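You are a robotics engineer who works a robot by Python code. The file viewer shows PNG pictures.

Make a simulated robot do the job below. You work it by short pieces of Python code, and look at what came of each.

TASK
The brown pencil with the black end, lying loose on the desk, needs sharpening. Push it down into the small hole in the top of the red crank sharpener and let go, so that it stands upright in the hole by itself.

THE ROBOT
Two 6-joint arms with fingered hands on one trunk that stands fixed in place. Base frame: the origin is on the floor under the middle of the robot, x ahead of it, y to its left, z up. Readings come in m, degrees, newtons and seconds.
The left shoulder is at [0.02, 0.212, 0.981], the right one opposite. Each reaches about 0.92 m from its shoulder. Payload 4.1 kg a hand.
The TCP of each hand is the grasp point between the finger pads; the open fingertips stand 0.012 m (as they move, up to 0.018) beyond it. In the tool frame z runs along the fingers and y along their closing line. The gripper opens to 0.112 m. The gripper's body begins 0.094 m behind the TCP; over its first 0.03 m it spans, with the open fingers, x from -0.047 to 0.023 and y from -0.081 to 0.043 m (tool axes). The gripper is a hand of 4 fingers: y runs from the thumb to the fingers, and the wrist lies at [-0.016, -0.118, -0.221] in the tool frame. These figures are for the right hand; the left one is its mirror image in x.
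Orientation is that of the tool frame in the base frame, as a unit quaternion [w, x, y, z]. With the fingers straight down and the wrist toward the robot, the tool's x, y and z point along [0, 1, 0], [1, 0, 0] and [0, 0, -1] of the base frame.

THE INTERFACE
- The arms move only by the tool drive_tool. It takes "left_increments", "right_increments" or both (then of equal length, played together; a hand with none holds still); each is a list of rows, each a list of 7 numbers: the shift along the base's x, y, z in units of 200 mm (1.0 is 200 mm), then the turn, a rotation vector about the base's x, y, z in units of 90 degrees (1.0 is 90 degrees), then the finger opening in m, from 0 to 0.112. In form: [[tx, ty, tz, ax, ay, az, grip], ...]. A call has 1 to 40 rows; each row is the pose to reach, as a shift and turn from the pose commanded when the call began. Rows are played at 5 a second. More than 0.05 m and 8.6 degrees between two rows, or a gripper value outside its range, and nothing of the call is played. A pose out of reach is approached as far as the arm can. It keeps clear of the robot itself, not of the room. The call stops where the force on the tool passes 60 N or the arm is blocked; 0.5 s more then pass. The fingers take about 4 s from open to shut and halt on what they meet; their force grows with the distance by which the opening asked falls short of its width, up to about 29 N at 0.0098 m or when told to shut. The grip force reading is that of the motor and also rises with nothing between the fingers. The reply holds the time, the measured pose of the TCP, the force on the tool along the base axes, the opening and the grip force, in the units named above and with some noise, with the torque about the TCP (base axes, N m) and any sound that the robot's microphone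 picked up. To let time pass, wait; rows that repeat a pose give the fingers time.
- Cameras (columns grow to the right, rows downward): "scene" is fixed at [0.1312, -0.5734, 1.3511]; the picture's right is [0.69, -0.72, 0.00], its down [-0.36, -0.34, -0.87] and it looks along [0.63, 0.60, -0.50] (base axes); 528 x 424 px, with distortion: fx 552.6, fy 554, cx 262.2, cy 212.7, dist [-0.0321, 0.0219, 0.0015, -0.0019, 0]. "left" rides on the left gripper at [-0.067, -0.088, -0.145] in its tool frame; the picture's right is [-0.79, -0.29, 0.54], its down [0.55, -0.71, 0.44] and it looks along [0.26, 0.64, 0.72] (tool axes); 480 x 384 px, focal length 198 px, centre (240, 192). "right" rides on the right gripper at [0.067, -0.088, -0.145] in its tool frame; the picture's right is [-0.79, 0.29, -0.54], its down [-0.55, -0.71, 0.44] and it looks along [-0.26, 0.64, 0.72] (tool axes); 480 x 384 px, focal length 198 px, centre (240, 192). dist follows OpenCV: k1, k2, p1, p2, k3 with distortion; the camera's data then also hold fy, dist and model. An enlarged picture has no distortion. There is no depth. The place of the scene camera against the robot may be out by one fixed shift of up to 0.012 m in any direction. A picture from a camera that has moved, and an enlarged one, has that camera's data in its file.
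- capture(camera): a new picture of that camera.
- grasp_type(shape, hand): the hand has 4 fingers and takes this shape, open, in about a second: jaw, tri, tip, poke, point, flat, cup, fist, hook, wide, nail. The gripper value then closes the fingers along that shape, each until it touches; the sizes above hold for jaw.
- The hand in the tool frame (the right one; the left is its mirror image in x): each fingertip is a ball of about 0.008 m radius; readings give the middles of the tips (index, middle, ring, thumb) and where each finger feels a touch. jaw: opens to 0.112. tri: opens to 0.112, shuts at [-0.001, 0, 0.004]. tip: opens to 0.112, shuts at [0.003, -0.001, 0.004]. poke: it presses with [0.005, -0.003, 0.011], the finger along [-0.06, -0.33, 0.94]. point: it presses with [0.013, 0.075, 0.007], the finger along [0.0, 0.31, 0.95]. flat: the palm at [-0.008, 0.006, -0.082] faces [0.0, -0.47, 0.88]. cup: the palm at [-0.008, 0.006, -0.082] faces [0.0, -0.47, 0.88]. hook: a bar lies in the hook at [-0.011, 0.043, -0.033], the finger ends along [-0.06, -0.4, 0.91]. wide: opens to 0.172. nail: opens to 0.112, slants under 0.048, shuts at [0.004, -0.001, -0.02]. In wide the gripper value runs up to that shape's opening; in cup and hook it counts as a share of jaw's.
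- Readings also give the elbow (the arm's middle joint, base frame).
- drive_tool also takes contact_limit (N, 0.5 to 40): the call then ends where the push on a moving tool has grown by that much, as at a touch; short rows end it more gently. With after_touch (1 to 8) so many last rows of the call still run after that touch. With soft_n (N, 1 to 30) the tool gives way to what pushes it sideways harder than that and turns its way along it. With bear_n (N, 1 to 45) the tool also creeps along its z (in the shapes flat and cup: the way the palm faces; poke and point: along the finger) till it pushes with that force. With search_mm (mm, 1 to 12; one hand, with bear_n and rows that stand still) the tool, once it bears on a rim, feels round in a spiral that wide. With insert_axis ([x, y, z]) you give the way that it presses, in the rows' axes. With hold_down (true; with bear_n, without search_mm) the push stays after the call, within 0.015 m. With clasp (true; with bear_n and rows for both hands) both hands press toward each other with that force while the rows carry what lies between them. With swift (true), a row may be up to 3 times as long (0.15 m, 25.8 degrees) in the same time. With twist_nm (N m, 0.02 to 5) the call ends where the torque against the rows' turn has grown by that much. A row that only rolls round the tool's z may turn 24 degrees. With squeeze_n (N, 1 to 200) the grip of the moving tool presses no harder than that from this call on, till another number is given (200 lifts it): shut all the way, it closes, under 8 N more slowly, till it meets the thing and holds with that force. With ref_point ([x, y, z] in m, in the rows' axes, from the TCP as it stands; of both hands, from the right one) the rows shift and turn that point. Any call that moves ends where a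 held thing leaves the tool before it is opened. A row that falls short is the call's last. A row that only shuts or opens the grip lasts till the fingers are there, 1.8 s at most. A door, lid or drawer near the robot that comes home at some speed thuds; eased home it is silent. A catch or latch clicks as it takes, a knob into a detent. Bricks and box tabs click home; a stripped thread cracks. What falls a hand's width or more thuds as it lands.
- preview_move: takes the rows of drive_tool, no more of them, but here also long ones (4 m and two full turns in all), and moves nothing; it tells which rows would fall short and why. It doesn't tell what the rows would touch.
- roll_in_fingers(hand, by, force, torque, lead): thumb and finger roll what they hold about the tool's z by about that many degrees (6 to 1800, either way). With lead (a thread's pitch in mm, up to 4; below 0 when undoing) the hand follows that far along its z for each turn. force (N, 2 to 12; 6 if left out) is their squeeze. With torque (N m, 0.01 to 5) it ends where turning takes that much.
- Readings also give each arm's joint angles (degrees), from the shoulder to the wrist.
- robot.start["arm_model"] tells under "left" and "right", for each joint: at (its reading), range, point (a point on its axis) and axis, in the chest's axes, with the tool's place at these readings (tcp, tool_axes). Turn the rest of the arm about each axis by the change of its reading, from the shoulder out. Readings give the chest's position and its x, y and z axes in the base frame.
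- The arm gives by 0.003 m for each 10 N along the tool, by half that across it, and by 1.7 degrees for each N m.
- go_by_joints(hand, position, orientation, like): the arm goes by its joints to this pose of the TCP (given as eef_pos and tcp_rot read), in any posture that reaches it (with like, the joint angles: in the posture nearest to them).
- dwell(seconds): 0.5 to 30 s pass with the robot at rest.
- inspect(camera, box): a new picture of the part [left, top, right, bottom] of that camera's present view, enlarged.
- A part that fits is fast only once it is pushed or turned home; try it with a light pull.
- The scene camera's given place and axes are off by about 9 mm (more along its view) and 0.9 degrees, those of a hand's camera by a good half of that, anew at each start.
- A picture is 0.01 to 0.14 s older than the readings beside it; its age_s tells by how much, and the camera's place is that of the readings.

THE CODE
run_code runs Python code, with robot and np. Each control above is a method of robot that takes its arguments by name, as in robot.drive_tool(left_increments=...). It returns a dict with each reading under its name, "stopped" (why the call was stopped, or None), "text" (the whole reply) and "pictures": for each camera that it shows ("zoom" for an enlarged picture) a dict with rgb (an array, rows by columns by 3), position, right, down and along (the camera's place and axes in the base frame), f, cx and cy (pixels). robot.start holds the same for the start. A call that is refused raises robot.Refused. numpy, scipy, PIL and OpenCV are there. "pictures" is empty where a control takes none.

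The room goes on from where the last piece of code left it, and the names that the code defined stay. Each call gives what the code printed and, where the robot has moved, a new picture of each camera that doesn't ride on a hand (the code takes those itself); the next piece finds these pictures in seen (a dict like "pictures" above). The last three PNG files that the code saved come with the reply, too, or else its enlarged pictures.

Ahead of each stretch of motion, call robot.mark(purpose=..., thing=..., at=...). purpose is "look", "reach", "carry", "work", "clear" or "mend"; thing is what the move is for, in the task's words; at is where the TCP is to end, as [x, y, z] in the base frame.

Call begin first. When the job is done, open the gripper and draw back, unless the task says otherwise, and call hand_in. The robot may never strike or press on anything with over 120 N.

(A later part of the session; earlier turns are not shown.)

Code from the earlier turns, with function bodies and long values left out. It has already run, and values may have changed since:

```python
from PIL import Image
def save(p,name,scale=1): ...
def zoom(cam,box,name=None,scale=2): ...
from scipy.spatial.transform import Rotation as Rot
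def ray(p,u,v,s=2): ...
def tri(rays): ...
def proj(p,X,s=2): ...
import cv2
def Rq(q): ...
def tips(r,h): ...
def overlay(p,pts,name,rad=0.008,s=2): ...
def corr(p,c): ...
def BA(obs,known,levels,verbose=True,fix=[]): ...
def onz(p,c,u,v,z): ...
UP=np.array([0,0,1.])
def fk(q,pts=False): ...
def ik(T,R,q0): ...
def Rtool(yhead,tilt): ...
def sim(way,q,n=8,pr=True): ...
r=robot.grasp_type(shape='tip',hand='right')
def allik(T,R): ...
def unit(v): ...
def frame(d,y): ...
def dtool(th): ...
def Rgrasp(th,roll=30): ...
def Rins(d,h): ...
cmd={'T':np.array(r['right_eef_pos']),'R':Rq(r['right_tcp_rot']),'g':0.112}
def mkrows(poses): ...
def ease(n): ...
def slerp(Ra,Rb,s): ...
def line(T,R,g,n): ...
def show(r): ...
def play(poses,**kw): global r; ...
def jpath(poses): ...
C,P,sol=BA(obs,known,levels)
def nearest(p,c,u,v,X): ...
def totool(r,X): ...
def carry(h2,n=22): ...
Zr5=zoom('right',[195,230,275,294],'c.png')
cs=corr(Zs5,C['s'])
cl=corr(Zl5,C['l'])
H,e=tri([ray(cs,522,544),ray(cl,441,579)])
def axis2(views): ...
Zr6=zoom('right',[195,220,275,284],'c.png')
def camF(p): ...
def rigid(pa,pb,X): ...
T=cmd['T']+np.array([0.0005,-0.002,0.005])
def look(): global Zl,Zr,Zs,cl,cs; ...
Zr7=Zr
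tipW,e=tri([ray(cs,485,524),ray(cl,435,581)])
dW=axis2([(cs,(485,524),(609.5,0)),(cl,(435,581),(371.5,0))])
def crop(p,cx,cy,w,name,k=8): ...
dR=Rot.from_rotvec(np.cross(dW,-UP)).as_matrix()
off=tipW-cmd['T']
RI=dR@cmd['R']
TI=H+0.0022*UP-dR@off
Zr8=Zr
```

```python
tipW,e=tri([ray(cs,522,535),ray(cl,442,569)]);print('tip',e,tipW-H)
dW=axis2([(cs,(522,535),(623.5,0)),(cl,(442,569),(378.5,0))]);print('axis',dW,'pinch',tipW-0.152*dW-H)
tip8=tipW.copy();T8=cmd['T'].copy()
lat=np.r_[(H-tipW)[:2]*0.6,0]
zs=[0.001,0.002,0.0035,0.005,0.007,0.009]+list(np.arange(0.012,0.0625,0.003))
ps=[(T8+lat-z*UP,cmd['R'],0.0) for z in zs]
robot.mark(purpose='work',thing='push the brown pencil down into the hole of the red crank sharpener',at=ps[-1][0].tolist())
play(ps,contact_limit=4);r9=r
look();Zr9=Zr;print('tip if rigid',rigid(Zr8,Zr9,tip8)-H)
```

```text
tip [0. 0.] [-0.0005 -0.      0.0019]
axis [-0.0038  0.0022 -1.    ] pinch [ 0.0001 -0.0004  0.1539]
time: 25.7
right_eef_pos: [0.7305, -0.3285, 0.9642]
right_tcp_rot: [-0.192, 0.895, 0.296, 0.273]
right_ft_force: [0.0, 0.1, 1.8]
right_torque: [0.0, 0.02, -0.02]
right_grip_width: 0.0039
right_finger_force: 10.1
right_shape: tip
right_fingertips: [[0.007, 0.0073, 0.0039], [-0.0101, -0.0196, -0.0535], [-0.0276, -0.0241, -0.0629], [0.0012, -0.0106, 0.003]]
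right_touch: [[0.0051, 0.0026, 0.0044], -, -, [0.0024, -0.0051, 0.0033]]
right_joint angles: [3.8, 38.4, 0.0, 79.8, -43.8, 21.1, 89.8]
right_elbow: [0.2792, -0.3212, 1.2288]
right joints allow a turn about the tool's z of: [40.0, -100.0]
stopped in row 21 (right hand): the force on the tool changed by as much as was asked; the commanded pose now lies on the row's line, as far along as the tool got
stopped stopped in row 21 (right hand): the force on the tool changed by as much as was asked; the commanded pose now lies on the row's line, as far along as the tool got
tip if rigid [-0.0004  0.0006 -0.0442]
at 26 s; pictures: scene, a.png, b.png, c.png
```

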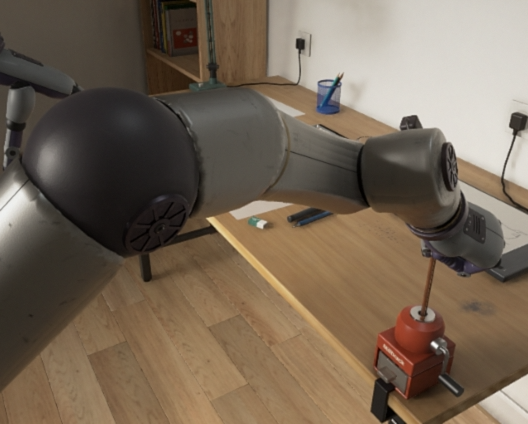

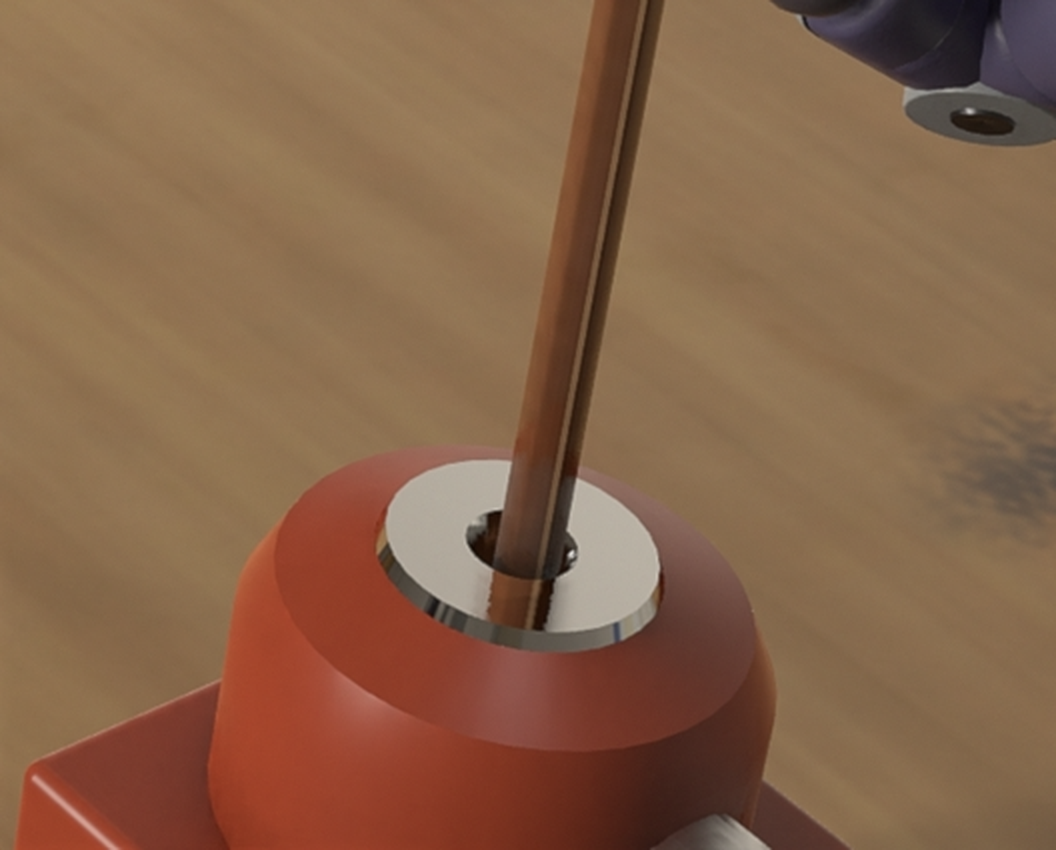

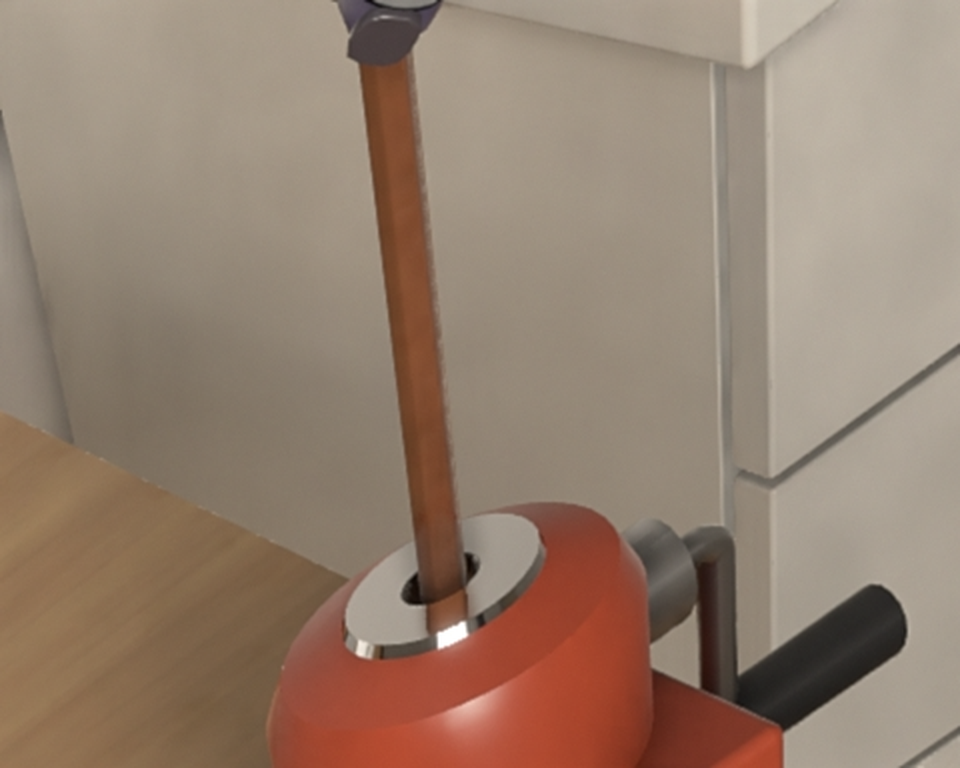

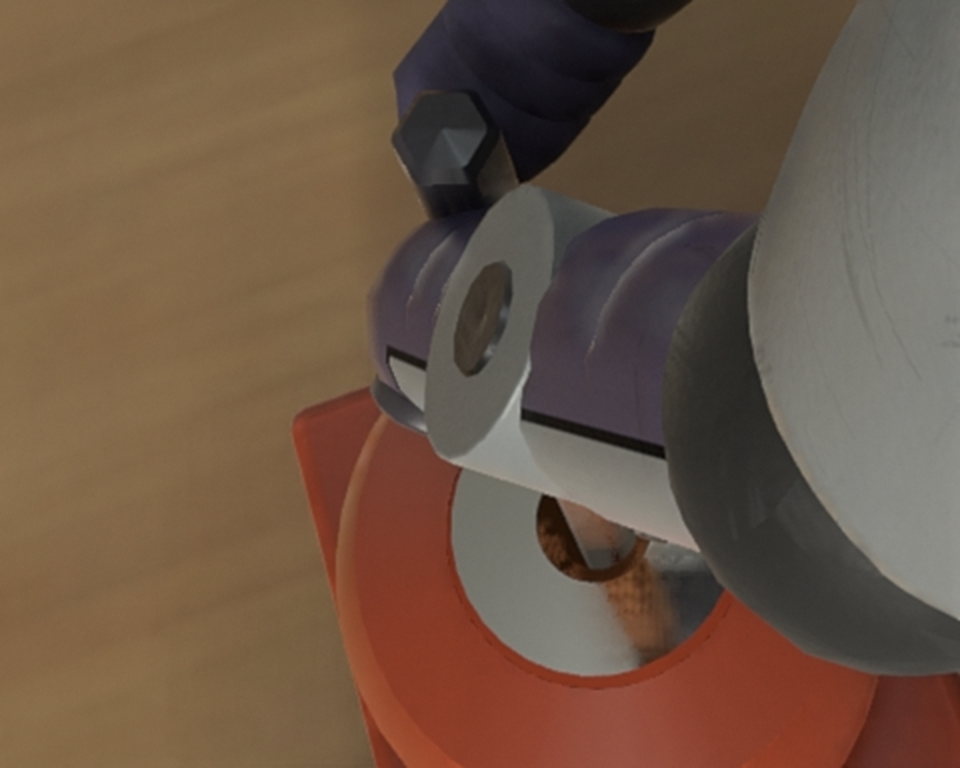

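```python
cr=corr(Zr5,C['r']);sh=np.array([618,474])-proj(cr,H)
k=12;x0,y0,w=309-32,237-32,64
im=np.array(Image.fromarray(Zr5['rgb']).crop((x0,y0,x0+w,y0+w)).resize((w*k,w*k),Image.BICUBIC)).astype(float)
im=np.clip(255*(im/255)**0.6,0,255).astype(np.uint8)
for dz,col in((0.035,(255,255,0)),(0.045,(0,255,0)),(0.055,(0,255,255))):
    for a in np.linspace(0,2*np.pi,40):
        uv=((proj(cr,H+[0.0045*np.cos(a),0.0045*np.sin(a),-dz])+sh)/2-[x0,y0])*k
        cv2.circle(im,(int(uv[0]),int(uv[1])),2,col,-1)
Image.fromarray(im).save('a.png')
d=axis2([(cs,(532,560),(628.5,0)),(cl,(442,575),(387.5,80))]);print(d,np.degrees(np.arccos(-d[2])))
```

```text
[ 0.0081 -0.0078 -0.9999] 0.6452444567620454
at 26 s; pictures: a.png
```

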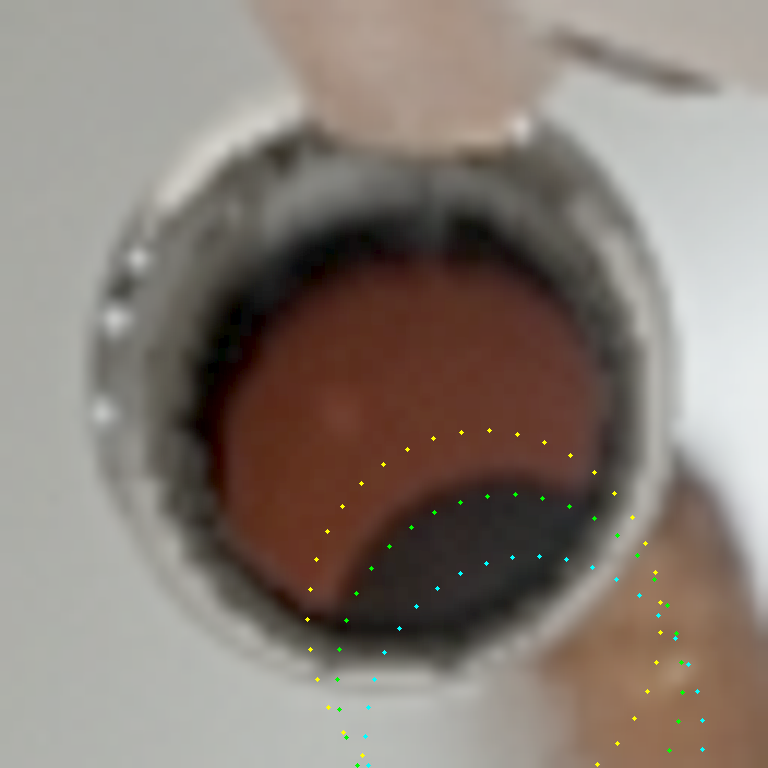

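```python
T=cmd['T'].copy();R=cmd['R'].copy()
back=-R[:,2].copy();back[2]=0;back=unit(back)
TE=T+0.09*UP+0.08*back
ps=[(T,R,0.03)]+[(T+0.09*UP*s+0.08*back*s**1.4,R,0.03+0.03*s) for s in ease(9)]
print(jpath(ps)[-1])
robot.mark(purpose='clear',thing='brown pencil standing in the red crank sharpener',at=TE.tolist())
play(ps)
Za=zoom('scene',[350,215,510,343],'a.png');Zb2=zoom('left',[300,0,430,104],'b.png')
```

```text
[  6.  30.   0.  71. -23.  35.  65.   0.]
time: 29.1
right_eef_pos: [0.6822, -0.393, 1.0541]
right_tcp_rot: [-0.193, 0.895, 0.296, 0.272]
right_ft_force: [0.2, 0.1, 0.1]
right_torque: [0.01, -0.01, 0.0]
right_grip_width: 0.0594
right_finger_force: 0.0
right_shape: tip
right_fingertips: [[0.0095, 0.037, 0.0052], [-0.011, -0.0163, -0.0347], [-0.0264, -0.0215, -0.0449], [0.0001, -0.0388, 0.0028]]
right_joint angles: [6.2, 29.6, 0.0, 71.1, -22.8, 34.9, 65.3]
right_elbow: [0.2332, -0.3361, 1.26]
right joints allow a turn about the tool's z of: [40.0, -20.0]
stopped None
scene [350, 215, 510, 343] (425, 528, 3) {'position': array([ 0.1312, -0.5734,  1.3511]), 'right': array([ 0.6907, -0.7231,  0.    ]), 'down': array([-0.3612, -0.345 , -0.8663]), 'along': array([ 0.6265,  0.5984, -0.4995]), 'f': 1799.9, 'cx': -286.6, 'cy': -4.1, 'age_s': 0.025}
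left [300, 0, 430, 104] (384, 480, 3) {'position': array([0.3487, 0.0702, 1.2002]), 'right': array([-0.4703, -0.7002, -0.537 ]), 'down': array([-0.5566,  0.7076, -0.4353]), 'along': array([ 0.6849,  0.0942, -0.7225]), 'f': 730.6, 'cx': -221.5, 'cy': 708.9, 'age_s': 0.038}
at 29 s; pictures: scene, a.png, b.png
```

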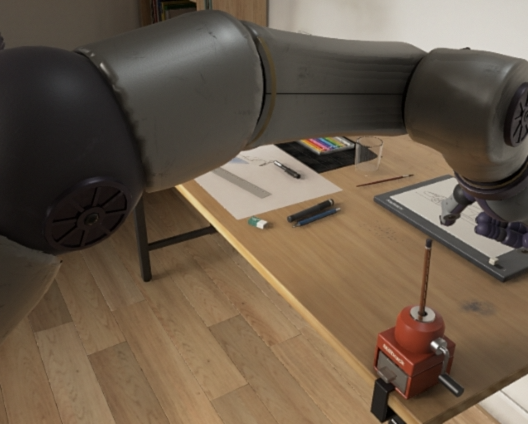

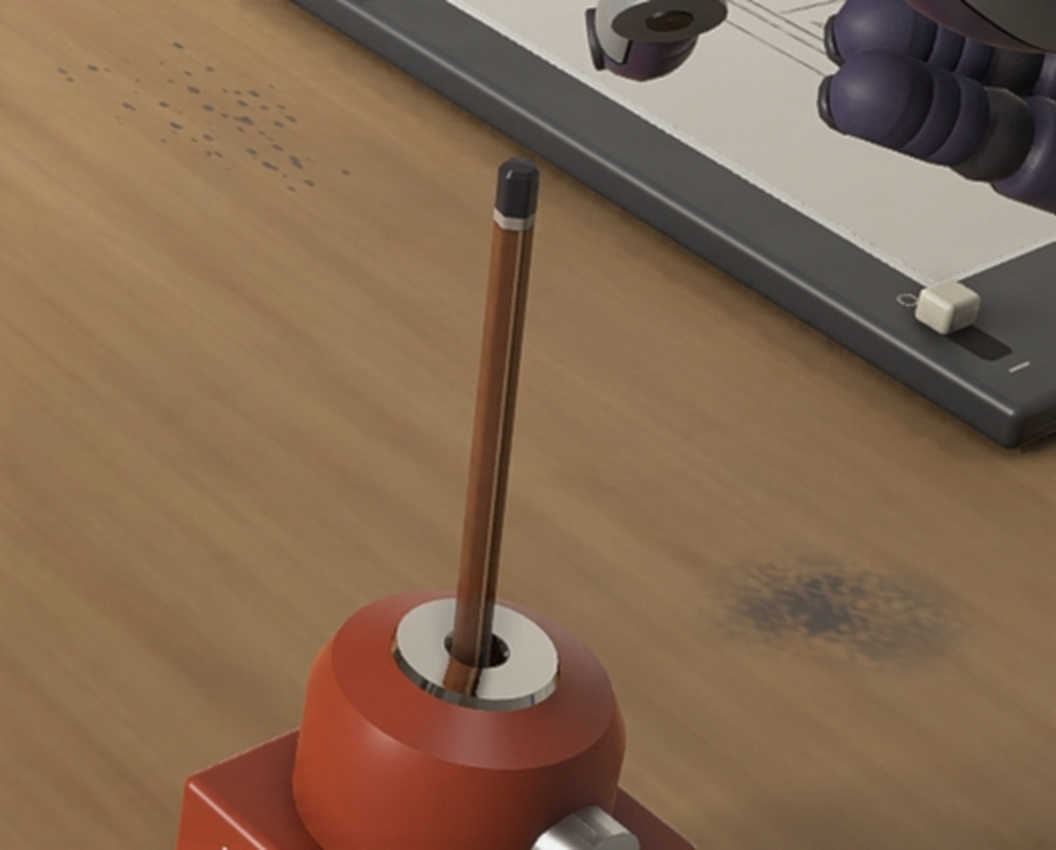

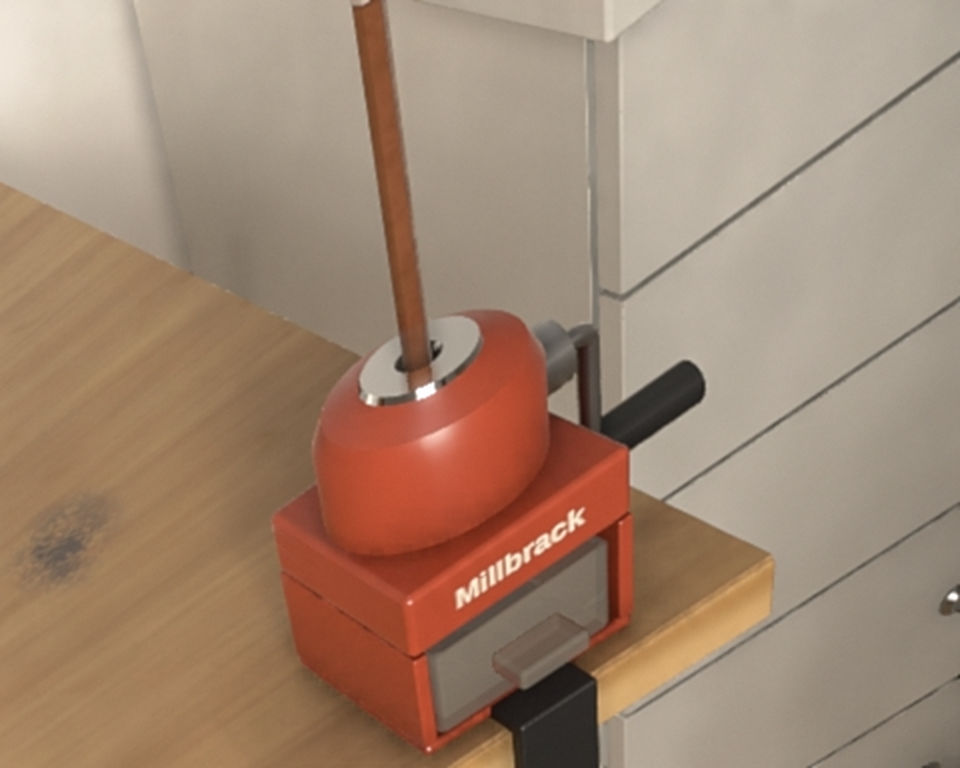

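```python
ca=corr(Za,C['s']);cb=corr(Zb2,C['l'])
d=axis2([(ca,(473,650),(517,190)),(cb,(417,358),(369,10))]);print(d,np.degrees(np.arccos(-d[2])))
top,e=tri([ray(ca,519,163),(H,-d)]);print(top-H,e,'depth',0.166-np.linalg.norm(top-H))
```

```text
[ 0.0305 -0.0588 -0.9978] 3.799938065632354
[-0.0039  0.0075  0.1221] [0.0004 0.0004] depth 0.0436029124217599
at 29 s; pictures: none, as the robot has not moved
```

Request:
hand_in()

```text
Handed in.
```

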